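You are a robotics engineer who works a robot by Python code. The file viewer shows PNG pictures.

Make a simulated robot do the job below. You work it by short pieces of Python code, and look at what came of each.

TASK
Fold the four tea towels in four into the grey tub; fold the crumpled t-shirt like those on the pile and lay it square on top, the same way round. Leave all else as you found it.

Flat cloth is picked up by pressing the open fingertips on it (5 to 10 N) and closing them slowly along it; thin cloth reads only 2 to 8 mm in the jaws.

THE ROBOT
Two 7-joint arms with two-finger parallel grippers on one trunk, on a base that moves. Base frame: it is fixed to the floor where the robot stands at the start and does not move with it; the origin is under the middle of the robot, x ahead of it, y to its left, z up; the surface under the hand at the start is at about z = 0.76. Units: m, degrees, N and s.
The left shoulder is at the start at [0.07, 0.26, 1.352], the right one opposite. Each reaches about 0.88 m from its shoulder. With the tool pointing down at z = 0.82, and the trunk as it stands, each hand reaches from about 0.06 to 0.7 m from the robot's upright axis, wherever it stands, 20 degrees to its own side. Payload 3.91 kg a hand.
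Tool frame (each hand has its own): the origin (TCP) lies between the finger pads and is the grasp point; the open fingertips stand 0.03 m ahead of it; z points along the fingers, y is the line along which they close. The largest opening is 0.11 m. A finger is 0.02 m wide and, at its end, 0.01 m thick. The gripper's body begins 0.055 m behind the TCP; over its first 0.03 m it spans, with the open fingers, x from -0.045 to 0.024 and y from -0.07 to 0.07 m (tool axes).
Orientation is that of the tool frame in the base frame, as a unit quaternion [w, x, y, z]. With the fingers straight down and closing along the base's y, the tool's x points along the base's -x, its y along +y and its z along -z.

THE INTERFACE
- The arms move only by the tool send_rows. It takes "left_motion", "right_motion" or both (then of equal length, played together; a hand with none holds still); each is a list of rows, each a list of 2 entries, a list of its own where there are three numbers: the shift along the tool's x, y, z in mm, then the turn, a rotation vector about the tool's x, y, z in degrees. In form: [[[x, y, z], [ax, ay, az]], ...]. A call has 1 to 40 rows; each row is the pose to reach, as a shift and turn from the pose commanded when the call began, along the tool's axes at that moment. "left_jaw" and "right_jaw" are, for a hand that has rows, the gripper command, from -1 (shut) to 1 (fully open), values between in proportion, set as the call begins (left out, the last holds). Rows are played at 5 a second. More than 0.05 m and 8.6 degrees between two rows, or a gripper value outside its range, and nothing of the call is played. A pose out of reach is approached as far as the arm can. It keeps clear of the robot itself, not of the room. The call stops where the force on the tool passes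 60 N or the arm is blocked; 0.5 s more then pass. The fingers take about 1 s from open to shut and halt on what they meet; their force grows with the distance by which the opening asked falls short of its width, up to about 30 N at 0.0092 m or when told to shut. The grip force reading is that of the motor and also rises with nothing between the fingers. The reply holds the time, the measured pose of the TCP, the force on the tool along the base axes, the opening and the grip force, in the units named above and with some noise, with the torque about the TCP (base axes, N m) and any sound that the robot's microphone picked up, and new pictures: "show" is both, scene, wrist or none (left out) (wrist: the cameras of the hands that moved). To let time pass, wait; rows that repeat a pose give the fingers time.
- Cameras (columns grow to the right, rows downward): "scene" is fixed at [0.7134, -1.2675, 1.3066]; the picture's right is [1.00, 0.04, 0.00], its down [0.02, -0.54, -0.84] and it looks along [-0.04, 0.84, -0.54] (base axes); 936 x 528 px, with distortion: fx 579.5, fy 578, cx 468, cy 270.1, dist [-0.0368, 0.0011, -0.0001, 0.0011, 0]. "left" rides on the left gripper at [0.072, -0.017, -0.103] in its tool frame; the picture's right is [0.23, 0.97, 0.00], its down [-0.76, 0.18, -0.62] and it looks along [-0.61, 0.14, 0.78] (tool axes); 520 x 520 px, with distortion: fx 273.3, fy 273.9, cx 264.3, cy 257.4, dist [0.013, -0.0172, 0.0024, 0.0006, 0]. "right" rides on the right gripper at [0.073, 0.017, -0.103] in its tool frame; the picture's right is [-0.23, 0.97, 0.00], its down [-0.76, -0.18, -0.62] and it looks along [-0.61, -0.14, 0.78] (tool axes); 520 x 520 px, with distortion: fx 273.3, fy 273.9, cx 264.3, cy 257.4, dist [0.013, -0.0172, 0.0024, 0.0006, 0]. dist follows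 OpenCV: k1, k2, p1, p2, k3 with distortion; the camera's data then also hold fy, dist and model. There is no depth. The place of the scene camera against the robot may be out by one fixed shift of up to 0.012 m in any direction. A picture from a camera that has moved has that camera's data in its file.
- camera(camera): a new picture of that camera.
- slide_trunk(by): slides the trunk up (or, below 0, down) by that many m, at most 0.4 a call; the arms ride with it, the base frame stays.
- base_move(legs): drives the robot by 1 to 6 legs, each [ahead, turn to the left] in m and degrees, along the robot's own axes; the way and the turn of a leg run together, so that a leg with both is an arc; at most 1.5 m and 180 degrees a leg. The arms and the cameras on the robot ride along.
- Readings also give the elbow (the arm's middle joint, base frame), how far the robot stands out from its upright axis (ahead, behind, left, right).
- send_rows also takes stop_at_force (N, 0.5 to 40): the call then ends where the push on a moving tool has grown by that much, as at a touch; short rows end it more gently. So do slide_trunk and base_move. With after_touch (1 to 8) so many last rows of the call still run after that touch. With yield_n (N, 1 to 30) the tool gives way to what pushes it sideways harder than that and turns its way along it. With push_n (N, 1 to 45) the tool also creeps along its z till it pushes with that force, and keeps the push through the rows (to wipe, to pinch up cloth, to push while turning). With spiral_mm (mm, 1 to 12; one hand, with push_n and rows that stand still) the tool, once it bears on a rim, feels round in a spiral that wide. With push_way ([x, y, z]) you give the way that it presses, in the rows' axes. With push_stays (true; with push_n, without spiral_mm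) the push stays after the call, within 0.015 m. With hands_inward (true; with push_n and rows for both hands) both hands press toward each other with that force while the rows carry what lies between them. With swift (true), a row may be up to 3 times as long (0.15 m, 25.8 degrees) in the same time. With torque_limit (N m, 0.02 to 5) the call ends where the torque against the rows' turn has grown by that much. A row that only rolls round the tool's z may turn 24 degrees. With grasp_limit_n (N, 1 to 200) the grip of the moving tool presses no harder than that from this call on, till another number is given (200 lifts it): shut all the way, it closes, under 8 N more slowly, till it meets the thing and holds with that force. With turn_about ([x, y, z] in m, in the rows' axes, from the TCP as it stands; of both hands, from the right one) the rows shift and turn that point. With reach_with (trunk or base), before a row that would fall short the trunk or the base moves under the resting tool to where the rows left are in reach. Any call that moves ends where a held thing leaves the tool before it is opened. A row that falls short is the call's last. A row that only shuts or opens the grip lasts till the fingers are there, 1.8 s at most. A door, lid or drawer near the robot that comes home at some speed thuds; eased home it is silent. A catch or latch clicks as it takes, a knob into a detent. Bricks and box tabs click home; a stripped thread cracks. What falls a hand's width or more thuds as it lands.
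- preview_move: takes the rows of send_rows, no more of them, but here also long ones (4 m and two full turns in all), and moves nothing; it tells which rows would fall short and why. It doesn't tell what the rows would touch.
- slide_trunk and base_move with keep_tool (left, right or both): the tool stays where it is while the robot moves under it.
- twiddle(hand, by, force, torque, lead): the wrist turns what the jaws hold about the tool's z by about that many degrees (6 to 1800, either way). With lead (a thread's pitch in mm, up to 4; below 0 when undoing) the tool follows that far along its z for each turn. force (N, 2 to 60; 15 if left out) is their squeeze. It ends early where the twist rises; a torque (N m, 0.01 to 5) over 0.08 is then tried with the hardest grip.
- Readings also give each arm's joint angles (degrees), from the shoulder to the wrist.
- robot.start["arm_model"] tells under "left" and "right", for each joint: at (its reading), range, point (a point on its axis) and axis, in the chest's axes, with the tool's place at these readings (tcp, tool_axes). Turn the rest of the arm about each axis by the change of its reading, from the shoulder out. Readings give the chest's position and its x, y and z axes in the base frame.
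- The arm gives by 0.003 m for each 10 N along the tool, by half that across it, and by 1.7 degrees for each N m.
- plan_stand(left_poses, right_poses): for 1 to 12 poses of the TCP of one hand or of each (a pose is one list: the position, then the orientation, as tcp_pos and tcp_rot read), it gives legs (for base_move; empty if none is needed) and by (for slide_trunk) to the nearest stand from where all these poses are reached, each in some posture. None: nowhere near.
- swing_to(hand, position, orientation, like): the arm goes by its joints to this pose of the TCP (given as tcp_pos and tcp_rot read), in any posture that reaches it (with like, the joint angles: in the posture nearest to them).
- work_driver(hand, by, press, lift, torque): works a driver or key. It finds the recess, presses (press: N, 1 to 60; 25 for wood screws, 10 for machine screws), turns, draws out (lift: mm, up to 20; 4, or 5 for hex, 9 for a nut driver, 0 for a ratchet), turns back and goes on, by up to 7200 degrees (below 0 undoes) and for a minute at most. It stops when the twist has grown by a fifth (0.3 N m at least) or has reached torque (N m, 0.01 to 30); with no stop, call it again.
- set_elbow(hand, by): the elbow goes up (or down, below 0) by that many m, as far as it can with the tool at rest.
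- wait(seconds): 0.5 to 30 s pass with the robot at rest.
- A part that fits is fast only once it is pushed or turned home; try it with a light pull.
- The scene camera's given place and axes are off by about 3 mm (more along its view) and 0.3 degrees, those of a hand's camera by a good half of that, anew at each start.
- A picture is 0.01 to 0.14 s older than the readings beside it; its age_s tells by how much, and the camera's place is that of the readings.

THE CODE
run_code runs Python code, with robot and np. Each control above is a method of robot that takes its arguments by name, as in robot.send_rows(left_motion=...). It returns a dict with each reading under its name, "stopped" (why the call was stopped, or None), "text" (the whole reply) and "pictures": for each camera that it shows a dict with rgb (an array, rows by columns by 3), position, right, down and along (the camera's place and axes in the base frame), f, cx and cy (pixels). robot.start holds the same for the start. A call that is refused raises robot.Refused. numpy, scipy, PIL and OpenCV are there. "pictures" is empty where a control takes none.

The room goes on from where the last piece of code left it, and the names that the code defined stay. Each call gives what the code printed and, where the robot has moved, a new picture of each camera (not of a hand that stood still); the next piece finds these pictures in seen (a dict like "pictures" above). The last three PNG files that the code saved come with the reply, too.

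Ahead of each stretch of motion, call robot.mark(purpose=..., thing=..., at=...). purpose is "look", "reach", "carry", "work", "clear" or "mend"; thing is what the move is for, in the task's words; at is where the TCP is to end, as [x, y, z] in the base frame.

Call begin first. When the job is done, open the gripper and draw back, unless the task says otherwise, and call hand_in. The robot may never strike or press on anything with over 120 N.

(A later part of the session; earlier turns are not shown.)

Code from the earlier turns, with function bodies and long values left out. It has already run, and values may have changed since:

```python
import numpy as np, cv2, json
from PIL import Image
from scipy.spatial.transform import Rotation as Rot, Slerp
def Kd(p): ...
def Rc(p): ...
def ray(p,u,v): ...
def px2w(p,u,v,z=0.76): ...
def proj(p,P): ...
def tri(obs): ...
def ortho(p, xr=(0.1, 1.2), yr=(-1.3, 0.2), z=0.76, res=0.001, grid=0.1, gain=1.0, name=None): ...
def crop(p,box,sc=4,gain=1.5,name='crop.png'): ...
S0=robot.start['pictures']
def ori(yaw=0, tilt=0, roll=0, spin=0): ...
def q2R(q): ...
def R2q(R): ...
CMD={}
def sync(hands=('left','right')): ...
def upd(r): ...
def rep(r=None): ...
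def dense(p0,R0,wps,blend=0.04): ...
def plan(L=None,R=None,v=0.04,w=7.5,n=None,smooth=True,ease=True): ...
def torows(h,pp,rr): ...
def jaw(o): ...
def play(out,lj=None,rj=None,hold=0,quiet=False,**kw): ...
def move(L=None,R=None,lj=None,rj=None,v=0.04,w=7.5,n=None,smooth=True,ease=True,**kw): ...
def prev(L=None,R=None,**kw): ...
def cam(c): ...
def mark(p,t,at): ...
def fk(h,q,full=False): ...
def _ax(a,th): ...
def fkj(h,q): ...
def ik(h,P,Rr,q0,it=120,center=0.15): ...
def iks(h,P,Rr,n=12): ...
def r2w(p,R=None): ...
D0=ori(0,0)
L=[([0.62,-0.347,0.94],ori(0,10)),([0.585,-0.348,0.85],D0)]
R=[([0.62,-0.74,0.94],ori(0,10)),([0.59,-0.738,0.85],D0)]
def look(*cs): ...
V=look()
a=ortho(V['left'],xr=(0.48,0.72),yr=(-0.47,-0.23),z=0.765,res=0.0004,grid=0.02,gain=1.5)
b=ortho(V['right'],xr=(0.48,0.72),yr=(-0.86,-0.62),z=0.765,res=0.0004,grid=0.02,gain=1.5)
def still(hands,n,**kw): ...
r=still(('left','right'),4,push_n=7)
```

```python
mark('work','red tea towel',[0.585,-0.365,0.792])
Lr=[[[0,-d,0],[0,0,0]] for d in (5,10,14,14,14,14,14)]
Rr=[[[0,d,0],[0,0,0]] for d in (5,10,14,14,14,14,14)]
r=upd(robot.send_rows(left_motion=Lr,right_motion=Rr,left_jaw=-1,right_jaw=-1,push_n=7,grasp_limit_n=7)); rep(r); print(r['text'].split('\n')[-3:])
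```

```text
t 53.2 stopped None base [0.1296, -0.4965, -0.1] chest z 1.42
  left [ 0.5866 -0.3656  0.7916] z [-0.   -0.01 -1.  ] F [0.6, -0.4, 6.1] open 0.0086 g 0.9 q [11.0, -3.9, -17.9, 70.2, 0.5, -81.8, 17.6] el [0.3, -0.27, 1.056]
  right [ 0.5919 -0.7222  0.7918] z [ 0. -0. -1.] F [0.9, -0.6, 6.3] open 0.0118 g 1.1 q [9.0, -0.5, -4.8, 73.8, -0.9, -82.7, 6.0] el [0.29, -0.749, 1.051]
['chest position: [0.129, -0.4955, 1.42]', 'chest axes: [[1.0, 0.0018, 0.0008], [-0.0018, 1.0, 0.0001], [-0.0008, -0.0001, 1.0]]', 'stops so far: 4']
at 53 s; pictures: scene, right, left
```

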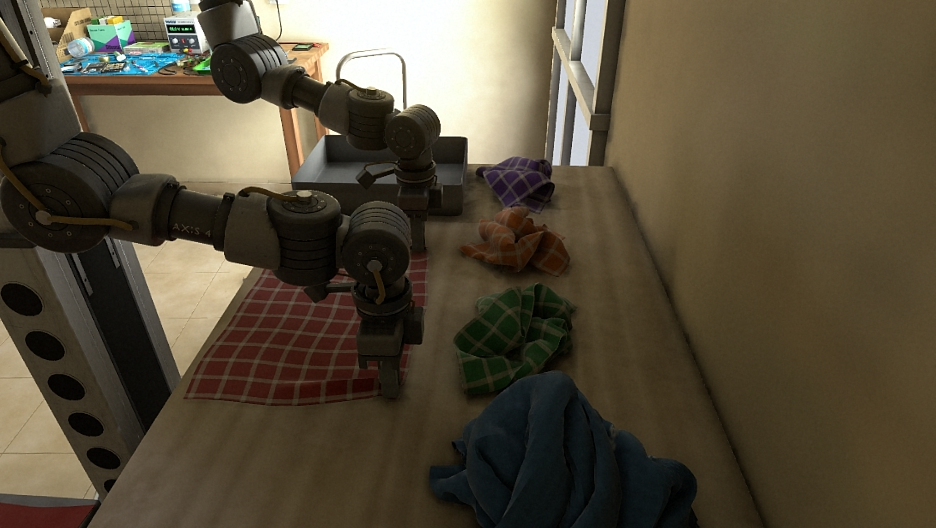

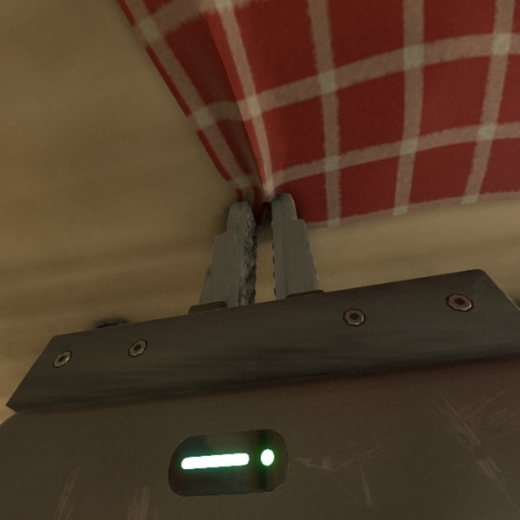

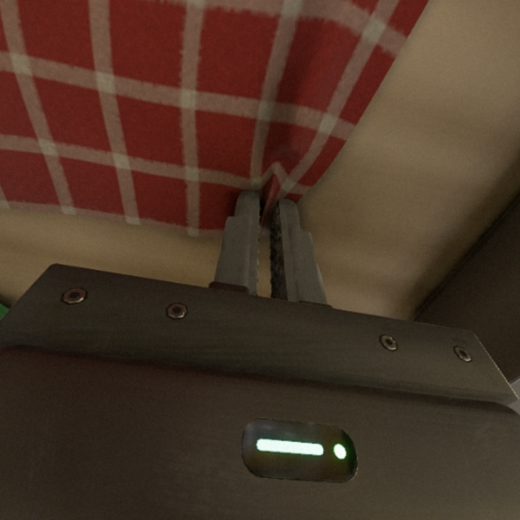

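```python
r=still(('left','right'),3,left_jaw=-1,right_jaw=-1,grasp_limit_n=200); rep(r)
def sync_pressed(hands,dz=0.002):
    sync(hands)
    for h in hands: CMD[h]=(CMD[h][0]-[0,0,dz],CMD[h][1])
sync_pressed(('left','right'))
def tip(p,R): return np.array(p,float)-R.apply([0,0,0.03])   # TCP for a fingertip place
def arcpts(h,xs,zs,ys,ts): return [(tip([x,y,z],ori(0,t)),ori(0,t)) for x,z,y,t in zip(xs,zs,ys,ts)]
mark('work','red tea towel',[0.31,-0.36,0.80])
xs=[0.575,0.53,0.46];zs=[0.795,0.85,0.875];ts=[3,10,20]
L=arcpts('left',xs,zs,[-0.365]*3,ts);R=arcpts('right',np.array(xs)+0.005,zs,[-0.722]*3,ts)
r=move(L=L,R=R,v=0.025)
```

```text
t 54.2 stopped None base [0.1296, -0.4965, -0.1] chest z 1.42
  left [ 0.5864 -0.366   0.7915] z [ 0.  0. -1.] F [0.5, -1.7, 6.2] open 0.003 g 5.3 q [11.0, -3.7, -18.6, 70.3, 0.8, -81.7, 17.9] el [0.3, -0.269, 1.056]
  right [ 0.5919 -0.7218  0.7918] z [ 0.  0. -1.] F [0.1, 1.1, 6.9] open 0.0025 g 5.0 q [9.0, -0.7, -4.5, 73.7, -1.1, -82.8, 5.9] el [0.29, -0.748, 1.051]
t 56.9 stopped None base [0.1296, -0.4965, -0.1] chest z 1.42
  left [ 0.4502 -0.3646  0.9029] z [ 0.33 -0.   -0.94] F [0.6, -0.2, 0.4] open 0.0029 g 4.9 q [6.2, 27.4, -63.5, 118.8, 7.7, -88.6, 59.3] el [0.25, -0.086, 1.075]
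  right [ 0.4544 -0.7231  0.9032] z [ 0.34  0.   -0.94] F [0.2, 0.2, -0.1] open 0.0023 g 4.5 q [-19.1, 16.8, -20.8, 122.7, 3.8, -80.7, 22.7] el [0.108, -0.855, 1.065]
  >> ["left joints allow a turn about the tool's z of: [280.0, -150.0]", "right joints allow a turn about the tool's z of: [220.0, -270.0]", 'stops so far: 4']
at 57 s; pictures: scene, right, left
```

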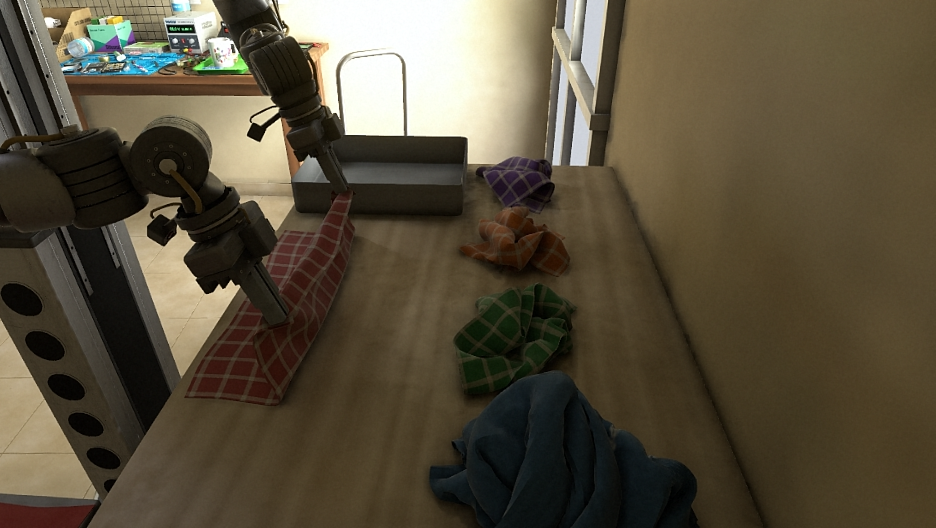

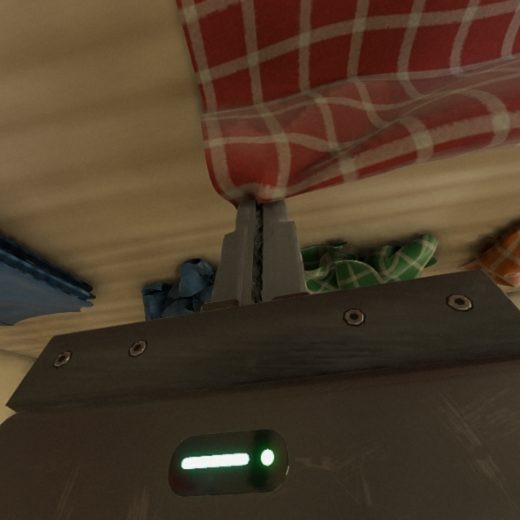

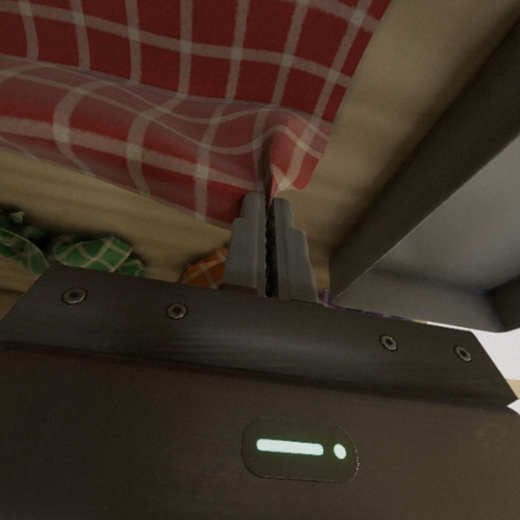

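```python
V=seen
crop(V['scene'],(160,170,400,420),4,1.6,'c1.png')
ortho(V['scene'],xr=(0.25,0.7),yr=(-0.85,-0.2),z=0.762,res=0.0007,grid=0.05,gain=1.5,name='o1.png')
print(px2w(V['scene'],185,397,0.762),px2w(V['scene'],281,231,0.762),px2w(S0['scene'],397,413,0.762),px2w(S0['scene'],429,237,0.762))
```

```text
[ 0.32170104 -0.74860123  0.762     ] [ 0.30830519 -0.30452276  0.762     ] [ 0.60218751 -0.76196171  0.762     ] [ 0.59784568 -0.31596379  0.762     ]
at 57 s; pictures: c1.png, o1.png
```

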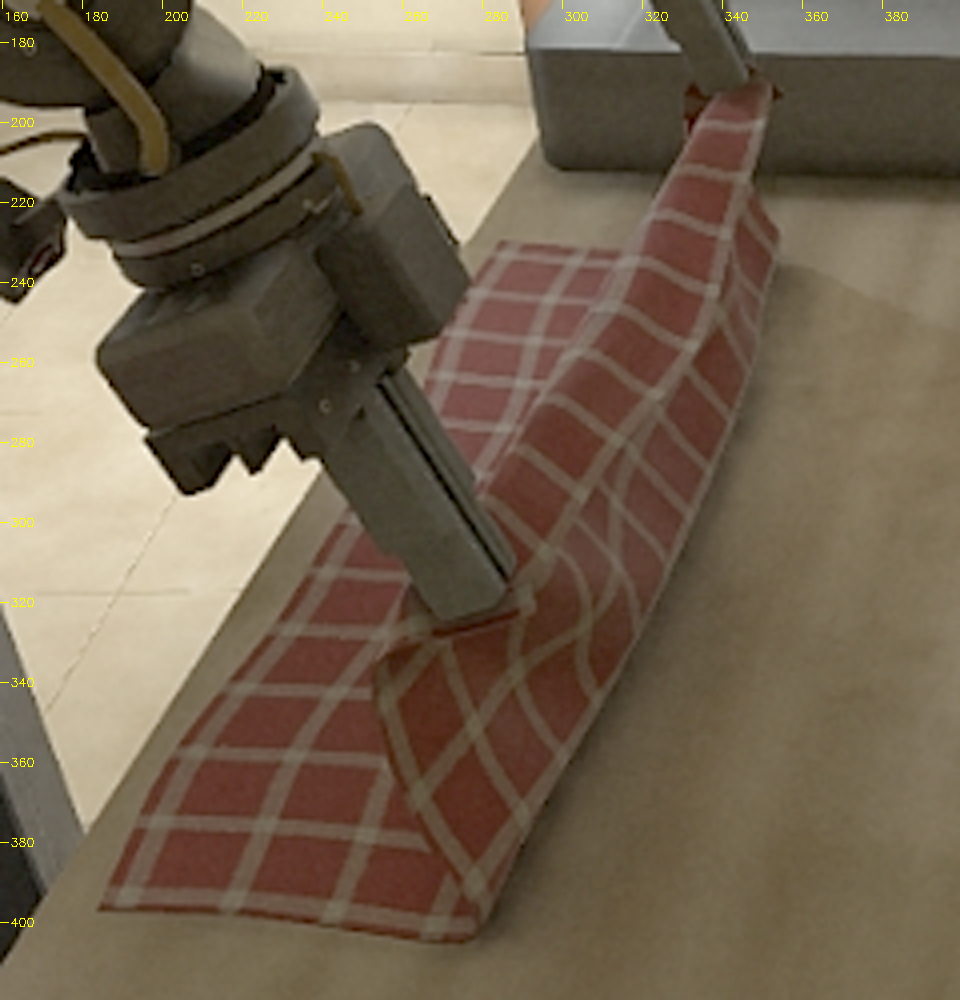

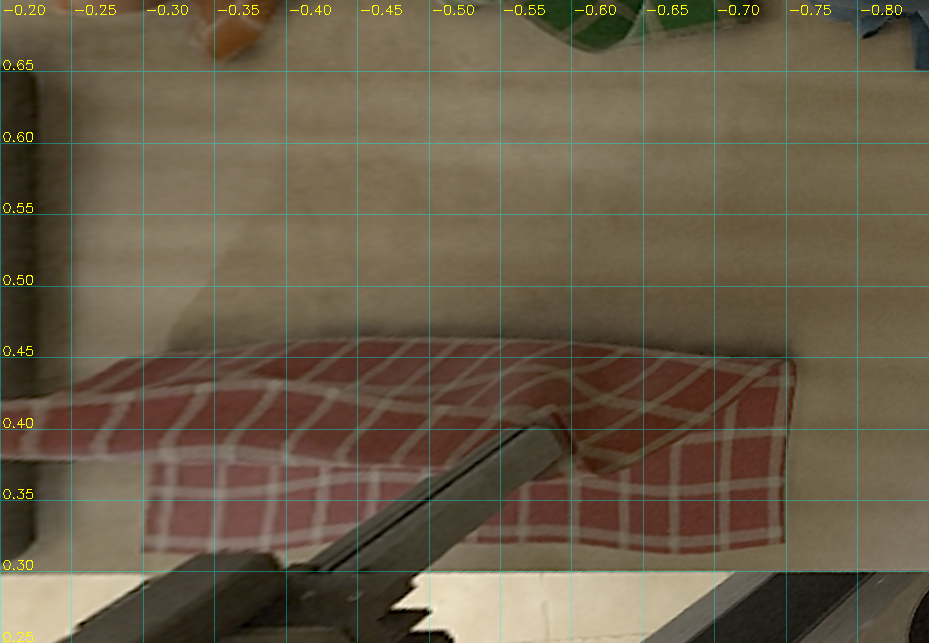

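```python
xs=[0.40,0.35,0.318];zs=[0.865,0.825,0.782]
for ts in ([35,50,60],[35,45,50],[30,38,42]):
    L=arcpts('left',xs,zs,[-0.361,-0.358,-0.356],ts);R=arcpts('right',np.array(xs)+0.006,zs,[-0.722,-0.721,-0.720],ts)
    prev(L=L,R=R,v=0.025)
```

```text
preview 10 rows: left hand would fall short: row 8, 9, 10 (row 8: joint 3, 6, 7 at its end (1 is at the shoulder); short by 0.024 m and 4.0 degrees; another posture of the arm reaches the last pose; with reach_with the robot looks for a place from which the rows are in reach)
preview 10 rows: left hand would fall short: row 9, 10 (row 9: joint 3, 7 at its end (1 is at the shoulder); short by 0.02 m and 2.0 degrees; another posture of the arm reaches the last pose; with reach_with the robot looks for a place from which the rows are in reach)
preview 10 rows: every row is in reach
at 57 s; pictures: scene
```

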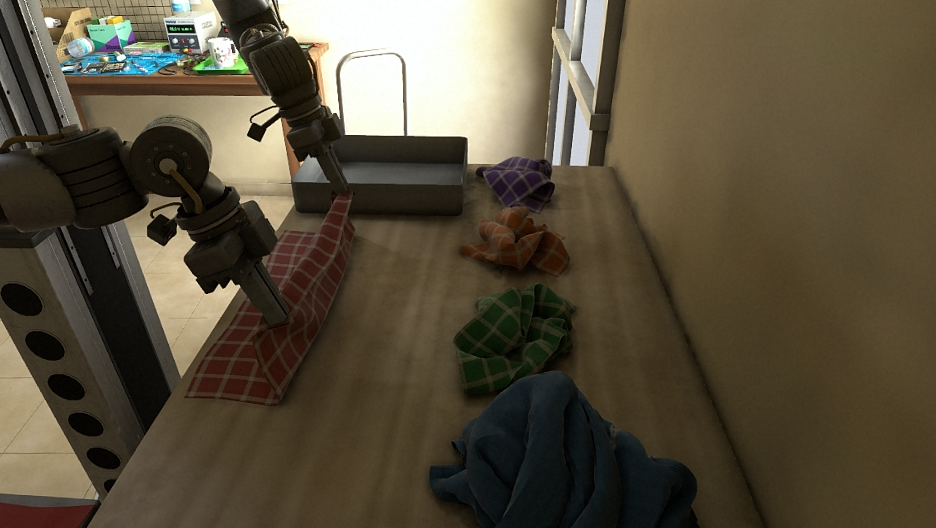

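```python
def tp(p,*o):
    R_=ori(*o); return (tip(p,R_),R_)
for yaw,ts in ((-15,[40,55,62]),(-25,[40,58,68]),(-20,[45,62,75])):
    L=[tp([x,y,z],yaw*k,t) for x,y,z,t,k in zip(xs,[-0.361,-0.358,-0.356],zs,ts,(0.4,0.8,1))]
    R=[tp([x+0.006,y,z],0,t) for x,y,z,t,k in zip(xs,[-0.722,-0.721,-0.720],zs,ts,(0.4,0.8,1))]
    prev(L=L,R=R,v=0.025)
```

```text
preview 10 rows: left hand would fall short: row 6, 7, 8, 9, 10 (row 6: joint 3, 7 at its end (1 is at the shoulder); short by 0.023 m and 5.0 degrees; another posture of the arm reaches the last pose; with reach_with the robot looks for a place from which the rows are in reach)
preview 10 rows: left hand would fall short: row 5, 6, 7, 8, 9, 10 (row 5: joint 3, 7 at its end (1 is at the shoulder); short by 0.015 m and 4.0 degrees; another posture of the arm reaches the last pose; with reach_with the robot looks for a place from which the rows are in reach)
preview 11 rows: left hand would fall short: row 6, 7, 8, 9, 10, 11 (row 6: joint 3, 7 at its end (1 is at the shoulder); short by 0.024 m and 6.0 degrees; another posture of the arm reaches the last pose; with reach_with the robot looks for a place from which the rows are in reach)
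at 57 s; pictures: scene
```

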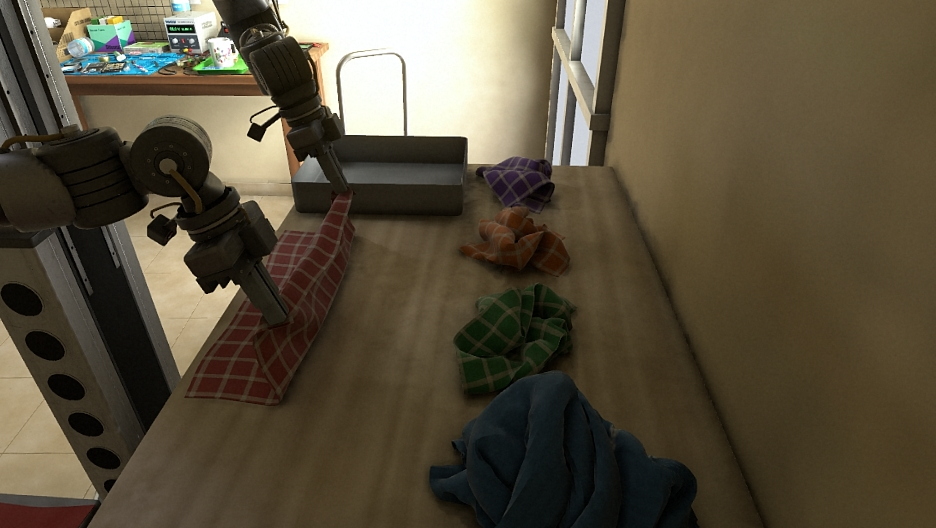

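```python
r=upd(robot.base_move(legs=[[-0.13,0]],keep_tool='both')); sync(); rep()
for ts in ([42,62,72],[40,55,62]):
    L=[tp([x,y,z],0,t) for x,y,z,t in zip(xs,[-0.361,-0.358,-0.356],zs,ts)]
    R=[tp([x+0.006,y,z],0,t) for x,y,z,t in zip(xs,[-0.722,-0.721,-0.720],zs,ts)]
    prev(L=L,R=R,v=0.025)
```

```text
t 60.7 stopped None base [0.0008, -0.4934, 0.0] chest z 1.42
  left [ 0.4507 -0.3645  0.9032] z [ 0.34 -0.   -0.94] F [0.2, -0.4, 0.7] open 0.0029 g 4.9 q [5.6, 9.7, -34.6, 102.8, 3.1, -85.7, 32.9] el [0.132, -0.189, 1.048]
  right [ 0.4554 -0.7227  0.9026] z [ 0.34  0.   -0.94] F [-0.2, 0.3, -0.1] open 0.0023 g 4.6 q [-2.3, 3.5, -8.4, 106.0, -1.7, -83.6, 10.7] el [0.087, -0.774, 1.041]
preview 10 rows: every row is in reach
preview 10 rows: every row is in reach
at 61 s; pictures: scene
```

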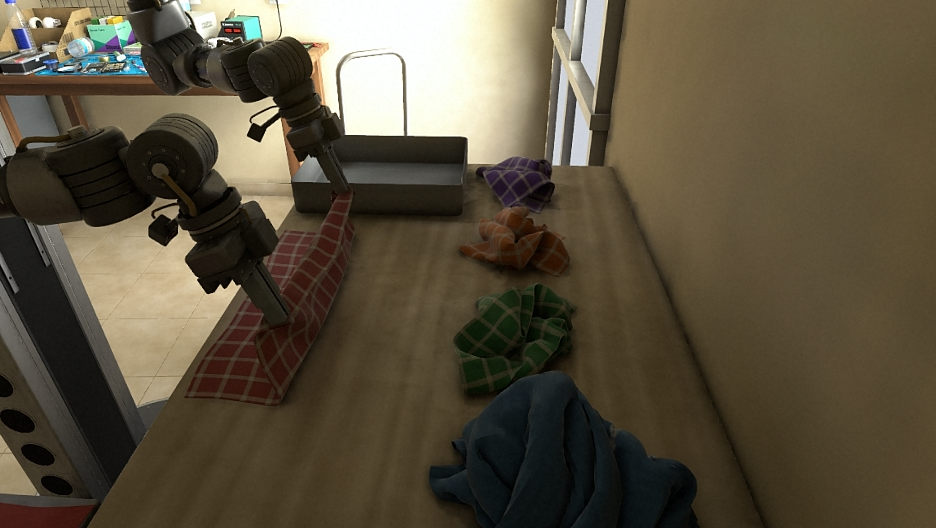

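```python
xs=[0.40,0.355,0.328];zs=[0.865,0.828,0.795];ts=[45,65,75]
L=[tp([x,y,z],0,t) for x,y,z,t in zip(xs,[-0.361,-0.357,-0.355],zs,ts)]
R=[tp([x+0.006,y,z],0,t) for x,y,z,t in zip(xs,[-0.722,-0.721,-0.720],zs,ts)]
r=move(L=L,R=R,v=0.025)
V=look()
crop(V['scene'],(130,190,370,430),4,1.6,'c1.png')
```

```text
t 64.3 stopped None base [0.0009, -0.4934, 0.0] chest z 1.4203
  left [ 0.2992 -0.3556  0.8025] z [ 0.97  0.   -0.26] F [1.6, -1.7, 1.4] open 0.0029 g 5.0 q [-20.7, 4.6, -45.1, 70.0, 48.8, 19.4, 19.5] el [-0.043, -0.227, 1.058]
  right [ 0.3047 -0.7196  0.8024] z [ 0.97  0.   -0.26] F [0.0, 1.1, -0.3] open 0.0023 g 4.4 q [-24.0, 11.8, -35.5, 75.4, 39.8, 20.4, 21.4] el [-0.058, -0.816, 1.0679]
  >> ["left joints allow a turn about the tool's z of: [210.0, -140.0]", "right joints allow a turn about the tool's z of: [180.0, -220.0]", 'stops so far: 4']
at 65 s; pictures: scene, right, left, c1.png
```

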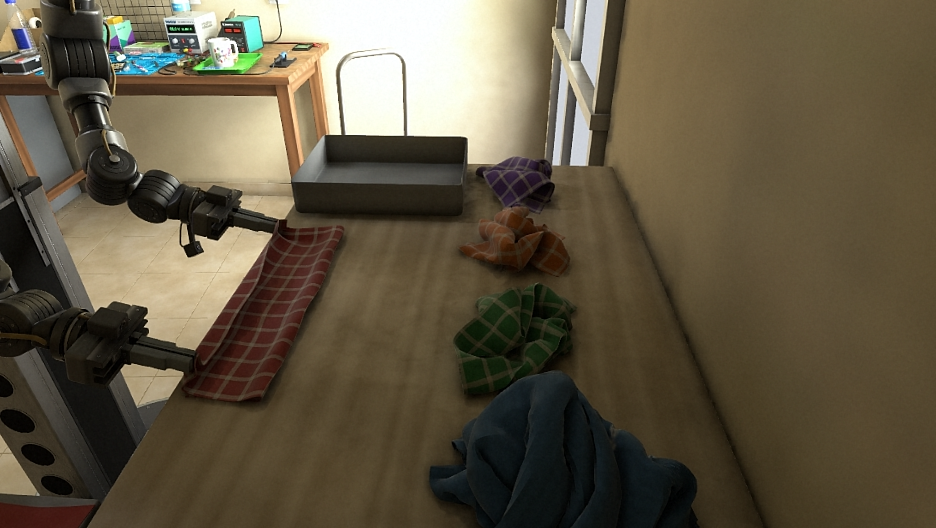

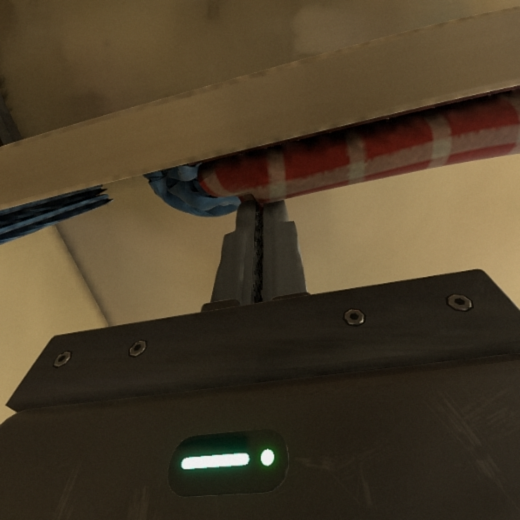

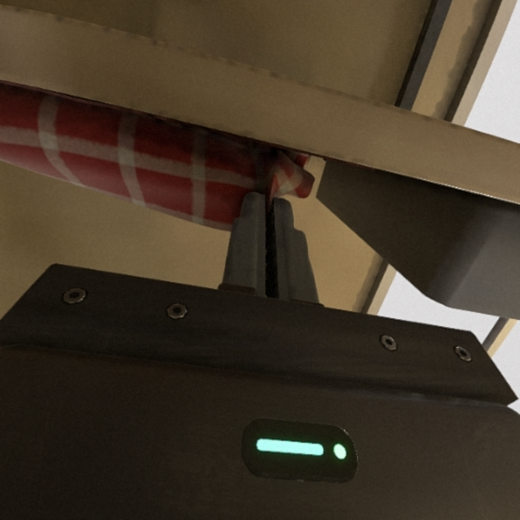

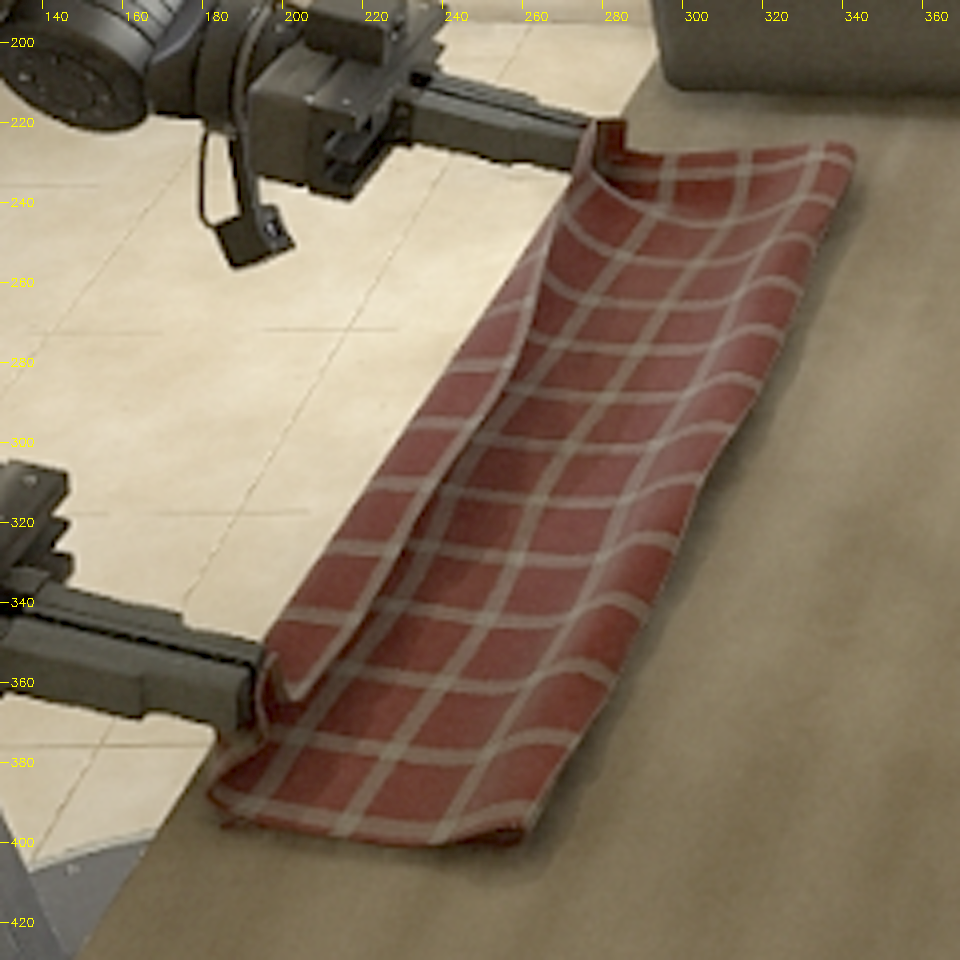

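```python
mark('mend','red tea towel',[0.33,-0.35,0.79])
L=[tp([0.355,-0.352,0.835],0,78),tp([0.395,-0.350,0.868],0,80)]
R=[tp([0.361,-0.724,0.835],0,78),tp([0.401,-0.726,0.868],0,80)]
r=move(L=L,R=R,v=0.025)
V=look()
crop(V['scene'],(130,170,370,430),4,1.6,'c1.png')
```

```text
t 66.2 stopped None base [0.0009, -0.4934, 0.0] chest z 1.4199
  left [ 0.3652 -0.3527  0.8734] z [ 0.98 -0.01 -0.18] F [1.4, -6.6, 1.1] open 0.0034 g 6.5 q [-17.6, 8.9, -46.0, 85.2, 47.1, 10.7, 12.6] el [-0.023, -0.199, 1.054]
  right [ 0.3715 -0.7241  0.8737] z [ 0.99  0.   -0.17] F [0.1, 6.1, -0.2] open 0.0025 g 5.3 q [-20.9, 16.1, -36.3, 89.2, 39.3, 11.2, 17.2] el [-0.037, -0.843, 1.067]
  >> ["left joints allow a turn about the tool's z of: [200.0, -170.0]", "right joints allow a turn about the tool's z of: [180.0, -210.0]", 'stops so far: 4']
at 66 s; pictures: scene, right, left, c1.png
```

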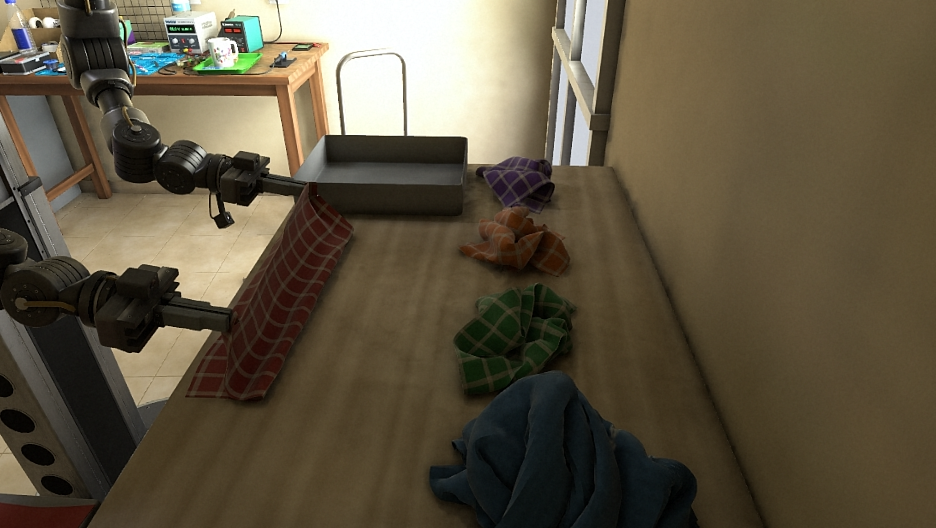

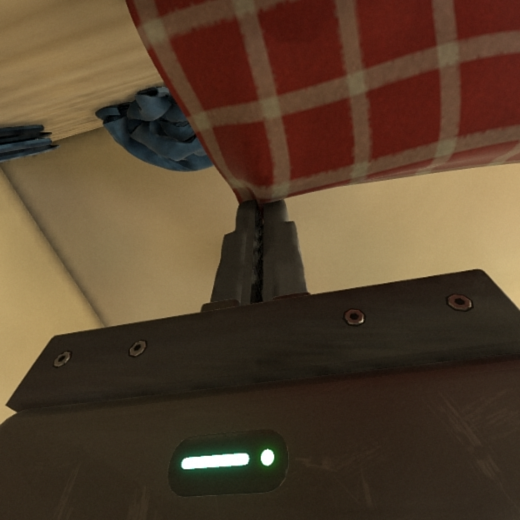

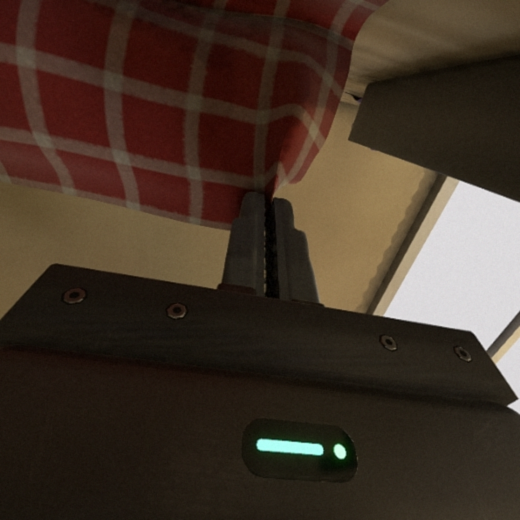

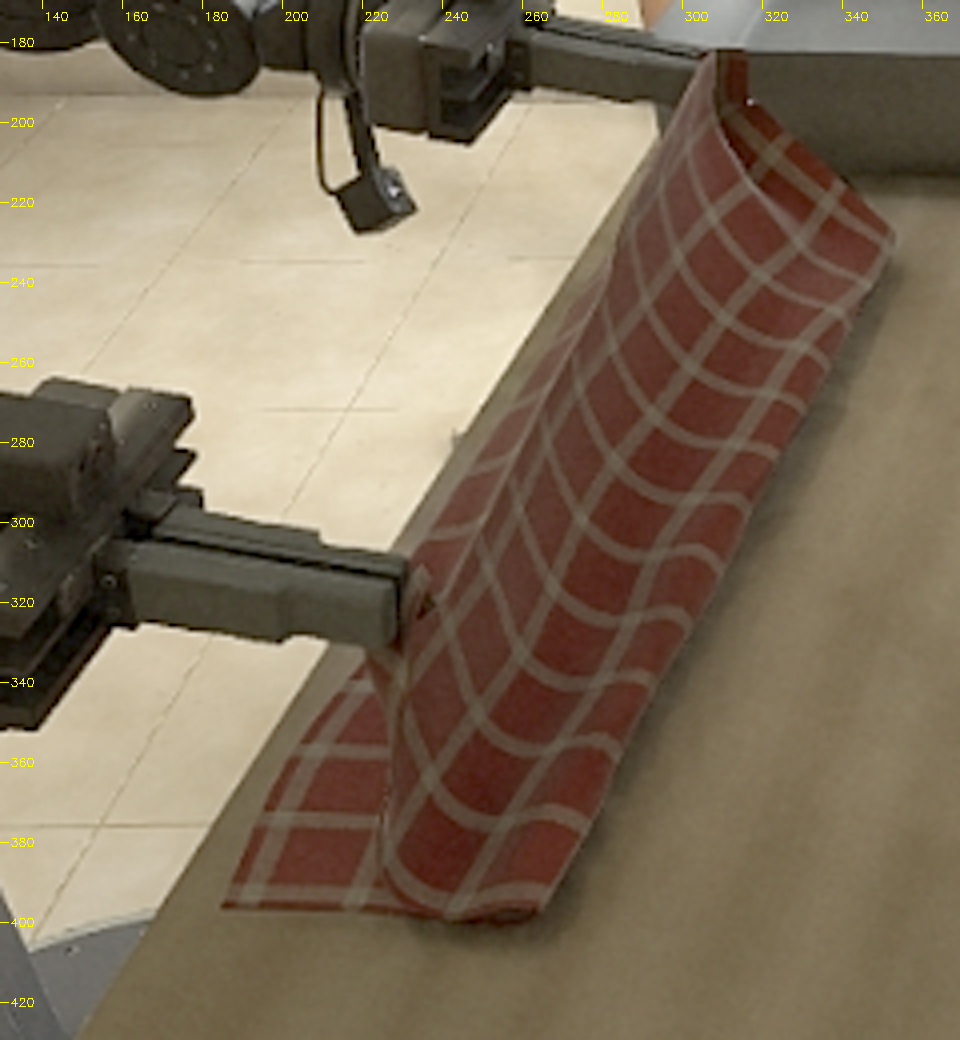

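```python
L=[tp([0.43,-0.353,0.893],0,70),tp([0.455,-0.353,0.903],0,65)]
R=[tp([0.44,-0.722,0.895],0,70),tp([0.465,-0.722,0.905],0,65)]
r=move(L=L,R=R,v=0.025,quiet=True)
Va=look('scene')
L=[tp([0.41,-0.353,0.882],0,72),tp([0.368,-0.352,0.84],0,78),tp([0.348,-0.351,0.787],0,80)]
R=[tp([0.417,-0.721,0.882],0,72),tp([0.375,-0.720,0.84],0,78),tp([0.355,-0.719,0.787],0,80)]
r=move(L=L,R=R,v=0.025)
V=look()
Image.fromarray(np.hstack([crop(Va['scene'],(150,150,390,430),3,1.6,None),crop(V['scene'],(150,150,390,430),3,1.6,None)])).save('c1.png')
```

```text
>> ["left joints allow a turn about the tool's z of: [190.0, -150.0]", "right joints allow a turn about the tool's z of: [180.0, -200.0]", 'stops so far: 4']
t 70.5 stopped None base [0.0009, -0.4934, 0.0] chest z 1.4198
  left [ 0.3183 -0.3511  0.7927] z [ 0.99 -0.   -0.17] F [1.5, -3.2, 1.6] open 0.003 g 5.5 q [-17.3, 1.4, -41.1, 60.0, 48.2, 29.2, 23.3] el [-0.02, -0.247, 1.051]
  right [ 0.3255 -0.7178  0.7927] z [ 0.99 -0.   -0.17] F [0.1, 2.4, -0.3] open 0.0023 g 4.7 q [-19.9, 8.1, -32.8, 65.9, 39.7, 29.4, 23.9] el [-0.033, -0.792, 1.057]
  >> ["left joints allow a turn about the tool's z of: [220.0, -130.0]", "right joints allow a turn about the tool's z of: [180.0, -230.0]", 'stops so far: 4']
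at 71 s; pictures: scene, right, left, c1.png
```

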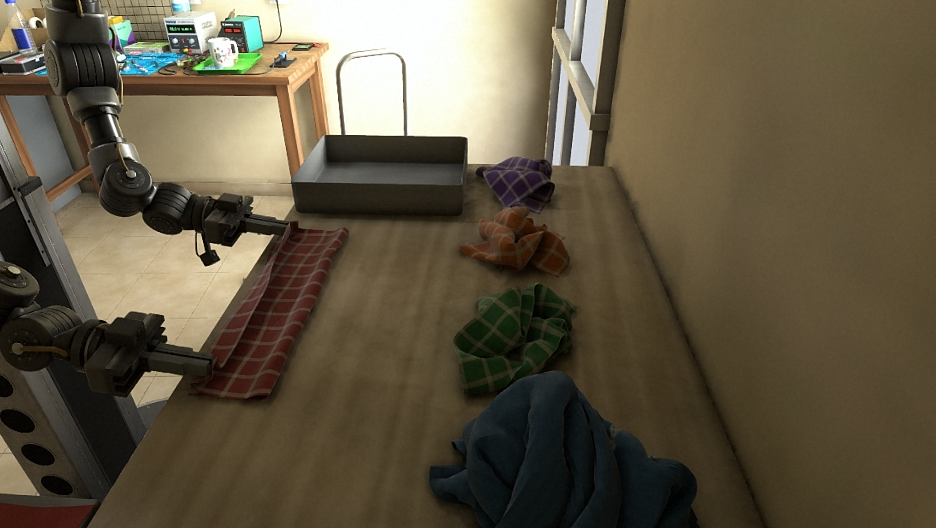

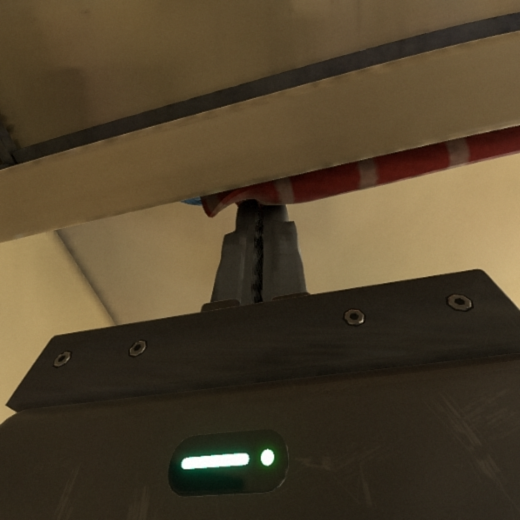

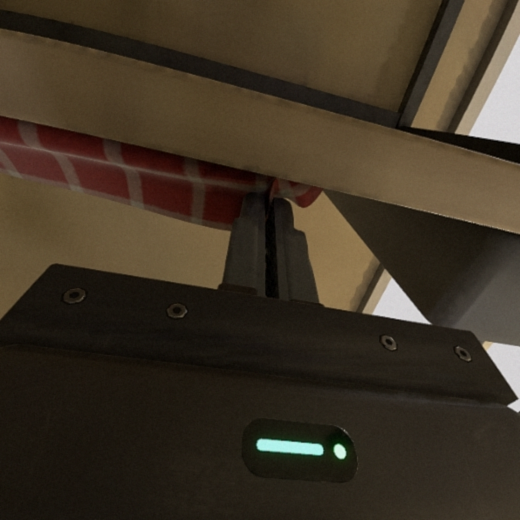

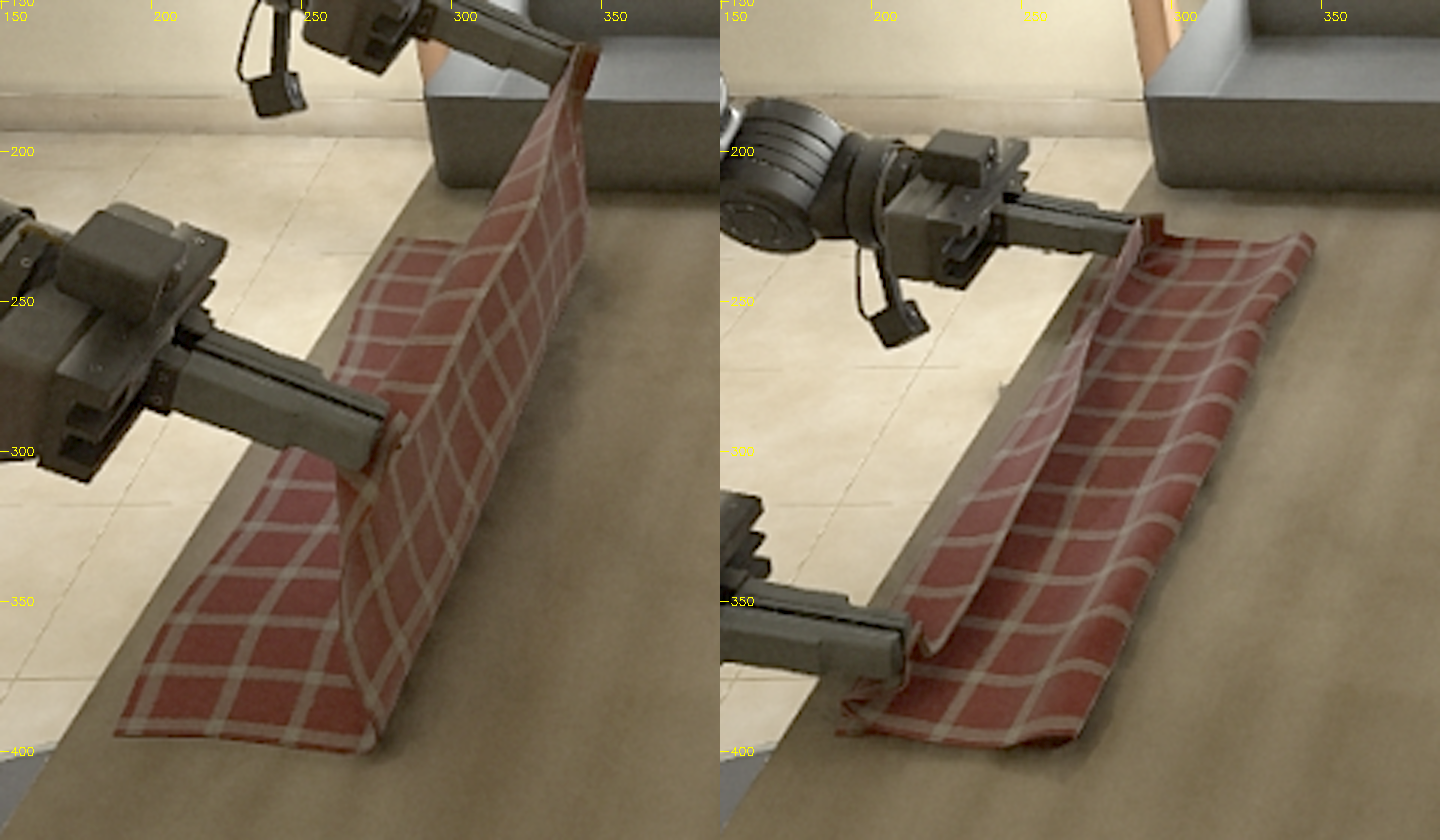

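```python
mark('clear','red tea towel',[0.27,-0.35,0.83])
L=[tp([0.348,-0.351,0.787],0,80),tp([0.30,-0.351,0.80],0,76),tp([0.29,-0.345,0.86],0,60)]
R=[tp([0.355,-0.719,0.787],0,80),tp([0.305,-0.719,0.80],0,76),tp([0.295,-0.72,0.86],0,60)]
r=still(('left','right'),2,left_jaw=jaw(0.02),right_jaw=jaw(0.02))
r=move(L=L[1:],R=R[1:],v=0.025)
V=look()
crop(V['scene'],(150,190,390,430),4,1.6,'c1.png')
o=ortho(V['scene'],xr=(0.25,0.55),yr=(-0.85,-0.2),z=0.765,res=0.0007,grid=0.05,gain=1.5,name='o1.png')
```

```text
t 73.5 stopped None base [0.0009, -0.4934, 0.0] chest z 1.4202
  left [ 0.2634 -0.3451  0.875 ] z [ 0.87  0.   -0.5 ] F [1.1, -0.6, 1.1] open 0.0199 g 0.1 q [-30.1, 13.7, -48.7, 104.3, 49.6, -9.2, 3.0] el [-0.099, -0.169, 1.087]
  right [ 0.2685 -0.7202  0.8746] z [ 0.87  0.   -0.5 ] F [0.2, 0.2, -0.5] open 0.0203 g 0.1 q [-34.2, 20.5, -38.1, 107.8, 40.2, -9.7, 9.2] el [-0.112, -0.871, 1.108]
  >> ["left joints allow a turn about the tool's z of: [180.0, -180.0]", "right joints allow a turn about the tool's z of: [180.0, -190.0]", 'stops so far: 4']
at 74 s; pictures: scene, right, left, c1.png, o1.png
```

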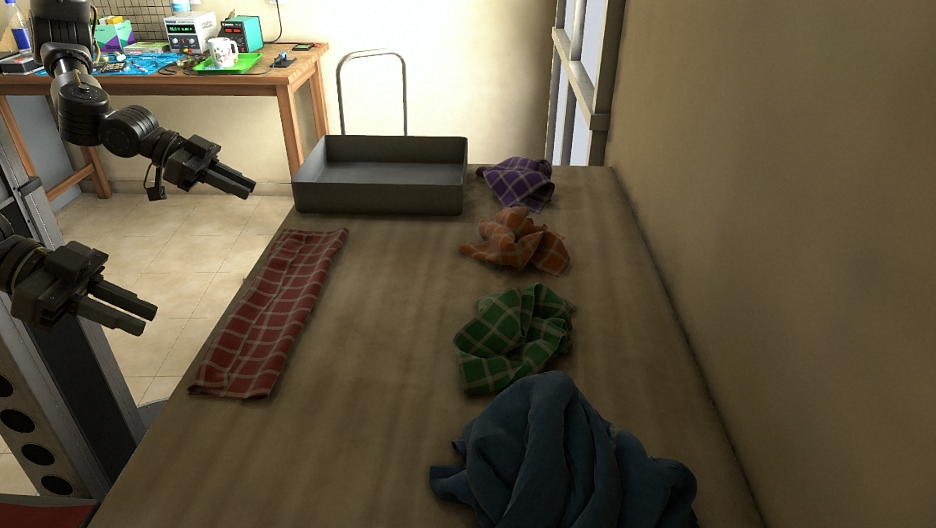

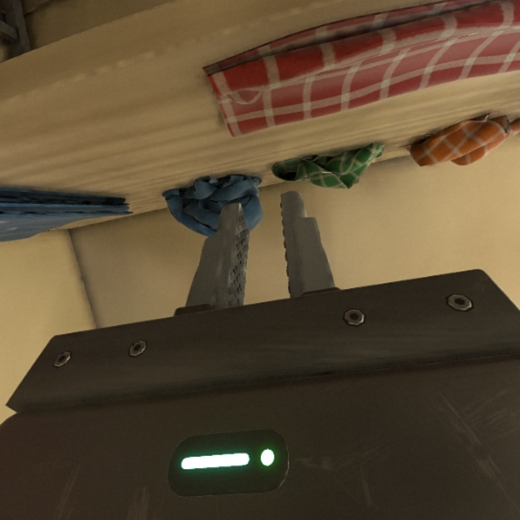

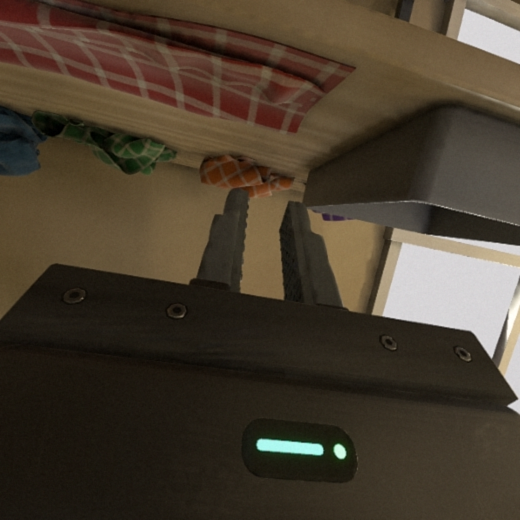

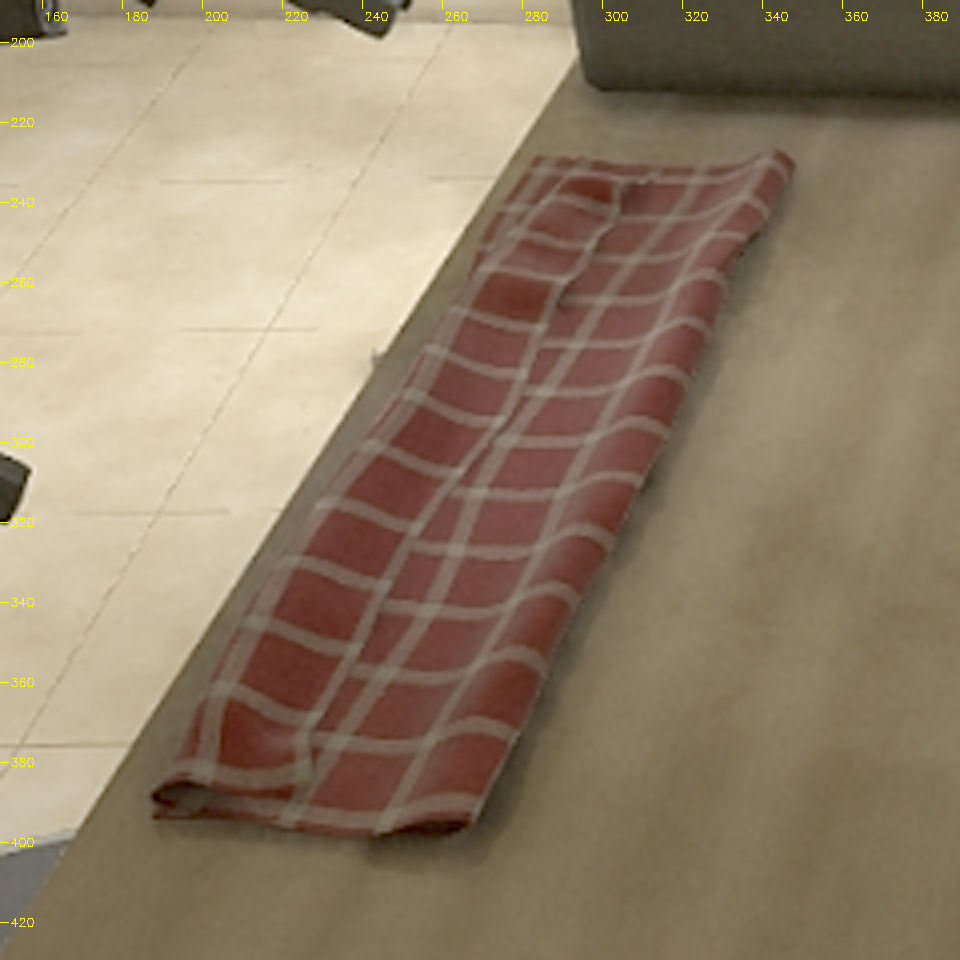

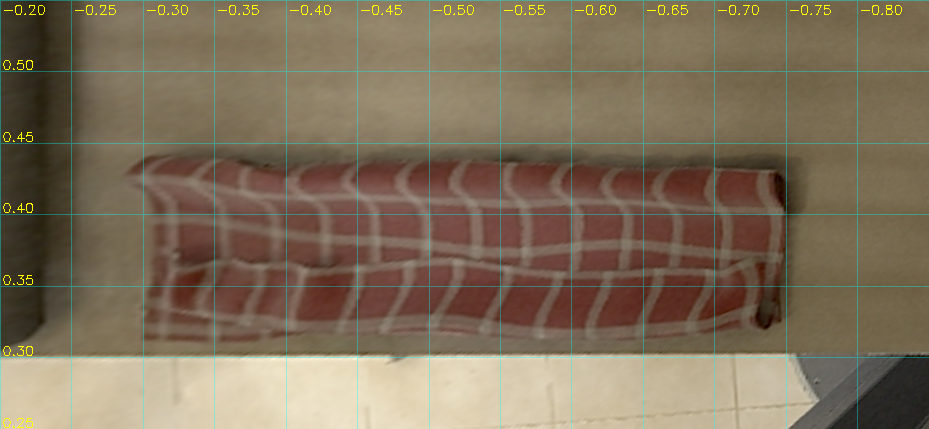

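```python
def ow(yaw=0,lx=0,ly=0):
    # tool turned by yaw about the vertical, then leaned so that the fingers point toward world +x (lx) and +y (ly)
    return Rot.from_rotvec(np.radians([ly,-lx,0]))*ori(yaw,0)
def tw(p,*o):
    R_=ow(*o); return (tip(p,R_),R_)
import re
_play=play
def play(*a,**k):
    import io,contextlib
    b=io.StringIO()
    with contextlib.redirect_stdout(b): r=_play(*a,**k)
    s=b.getvalue()
    s=re.sub(r'"(left|right) joints allow[^"]*",? ?','',s); s=re.sub(r"'stops so far: \d+',? ?",'',s); s=s.replace('  >> []\n','')
    print(s,end=''); return r
mark('mend','red tea towel',[0.36,-0.335,0.795])
L=[tw([0.34,-0.34,0.85],-45,25),tw([0.358,-0.335,0.80],-90)]
R=[tw([0.34,-0.725,0.85],45,25),tw([0.358,-0.725,0.80],90)]
prev(L=L,R=R)
r=move(L=L,R=R,lj=0.03,rj=0.03)
V=look()
def ortho2(V,cl,cr,half=0.08,z=0.765,res=0.0003,grid=0.02,name='o1.png'):
    ims=[]
    for h,c in(('left',cl),('right',cr)):
        if c is None: continue
        n=int(2*half/res)-1
        ims.append(ortho(V[h],xr=(c[0]-half,c[0]+half),yr=(c[1]-half,c[1]+half),z=z,res=res,grid=grid,gain=1.6)[:n,:n])
    Image.fromarray(np.hstack(ims)).save(name)
ortho2(V,(0.37,-0.34),(0.37,-0.72))
```

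```text
preview 16 rows: every row is in reach
t 77.2 stopped None base [0.0009, -0.4934, 0.0] chest z 1.4196
  left [ 0.3579 -0.3346  0.8299] z [-0. -0. -1.] F [-0.2, -0.3, 0.3] open 0.03 g 0.0 q [-4.3, 2.7, -25.2, 97.0, 21.7, -92.2, -86.6] el [0.07, -0.23, 1.04]
  right [ 0.358  -0.7252  0.8303] z [-0.  0. -1.] F [0.0, 0.5, 0.5] open 0.0302 g 0.0 q [-3.3, -3.8, 11.9, 95.5, -61.1, -93.4, -40.9] el [0.08, -0.737, 1.041]
at 77 s; pictures: scene, right, left, o1.png
```

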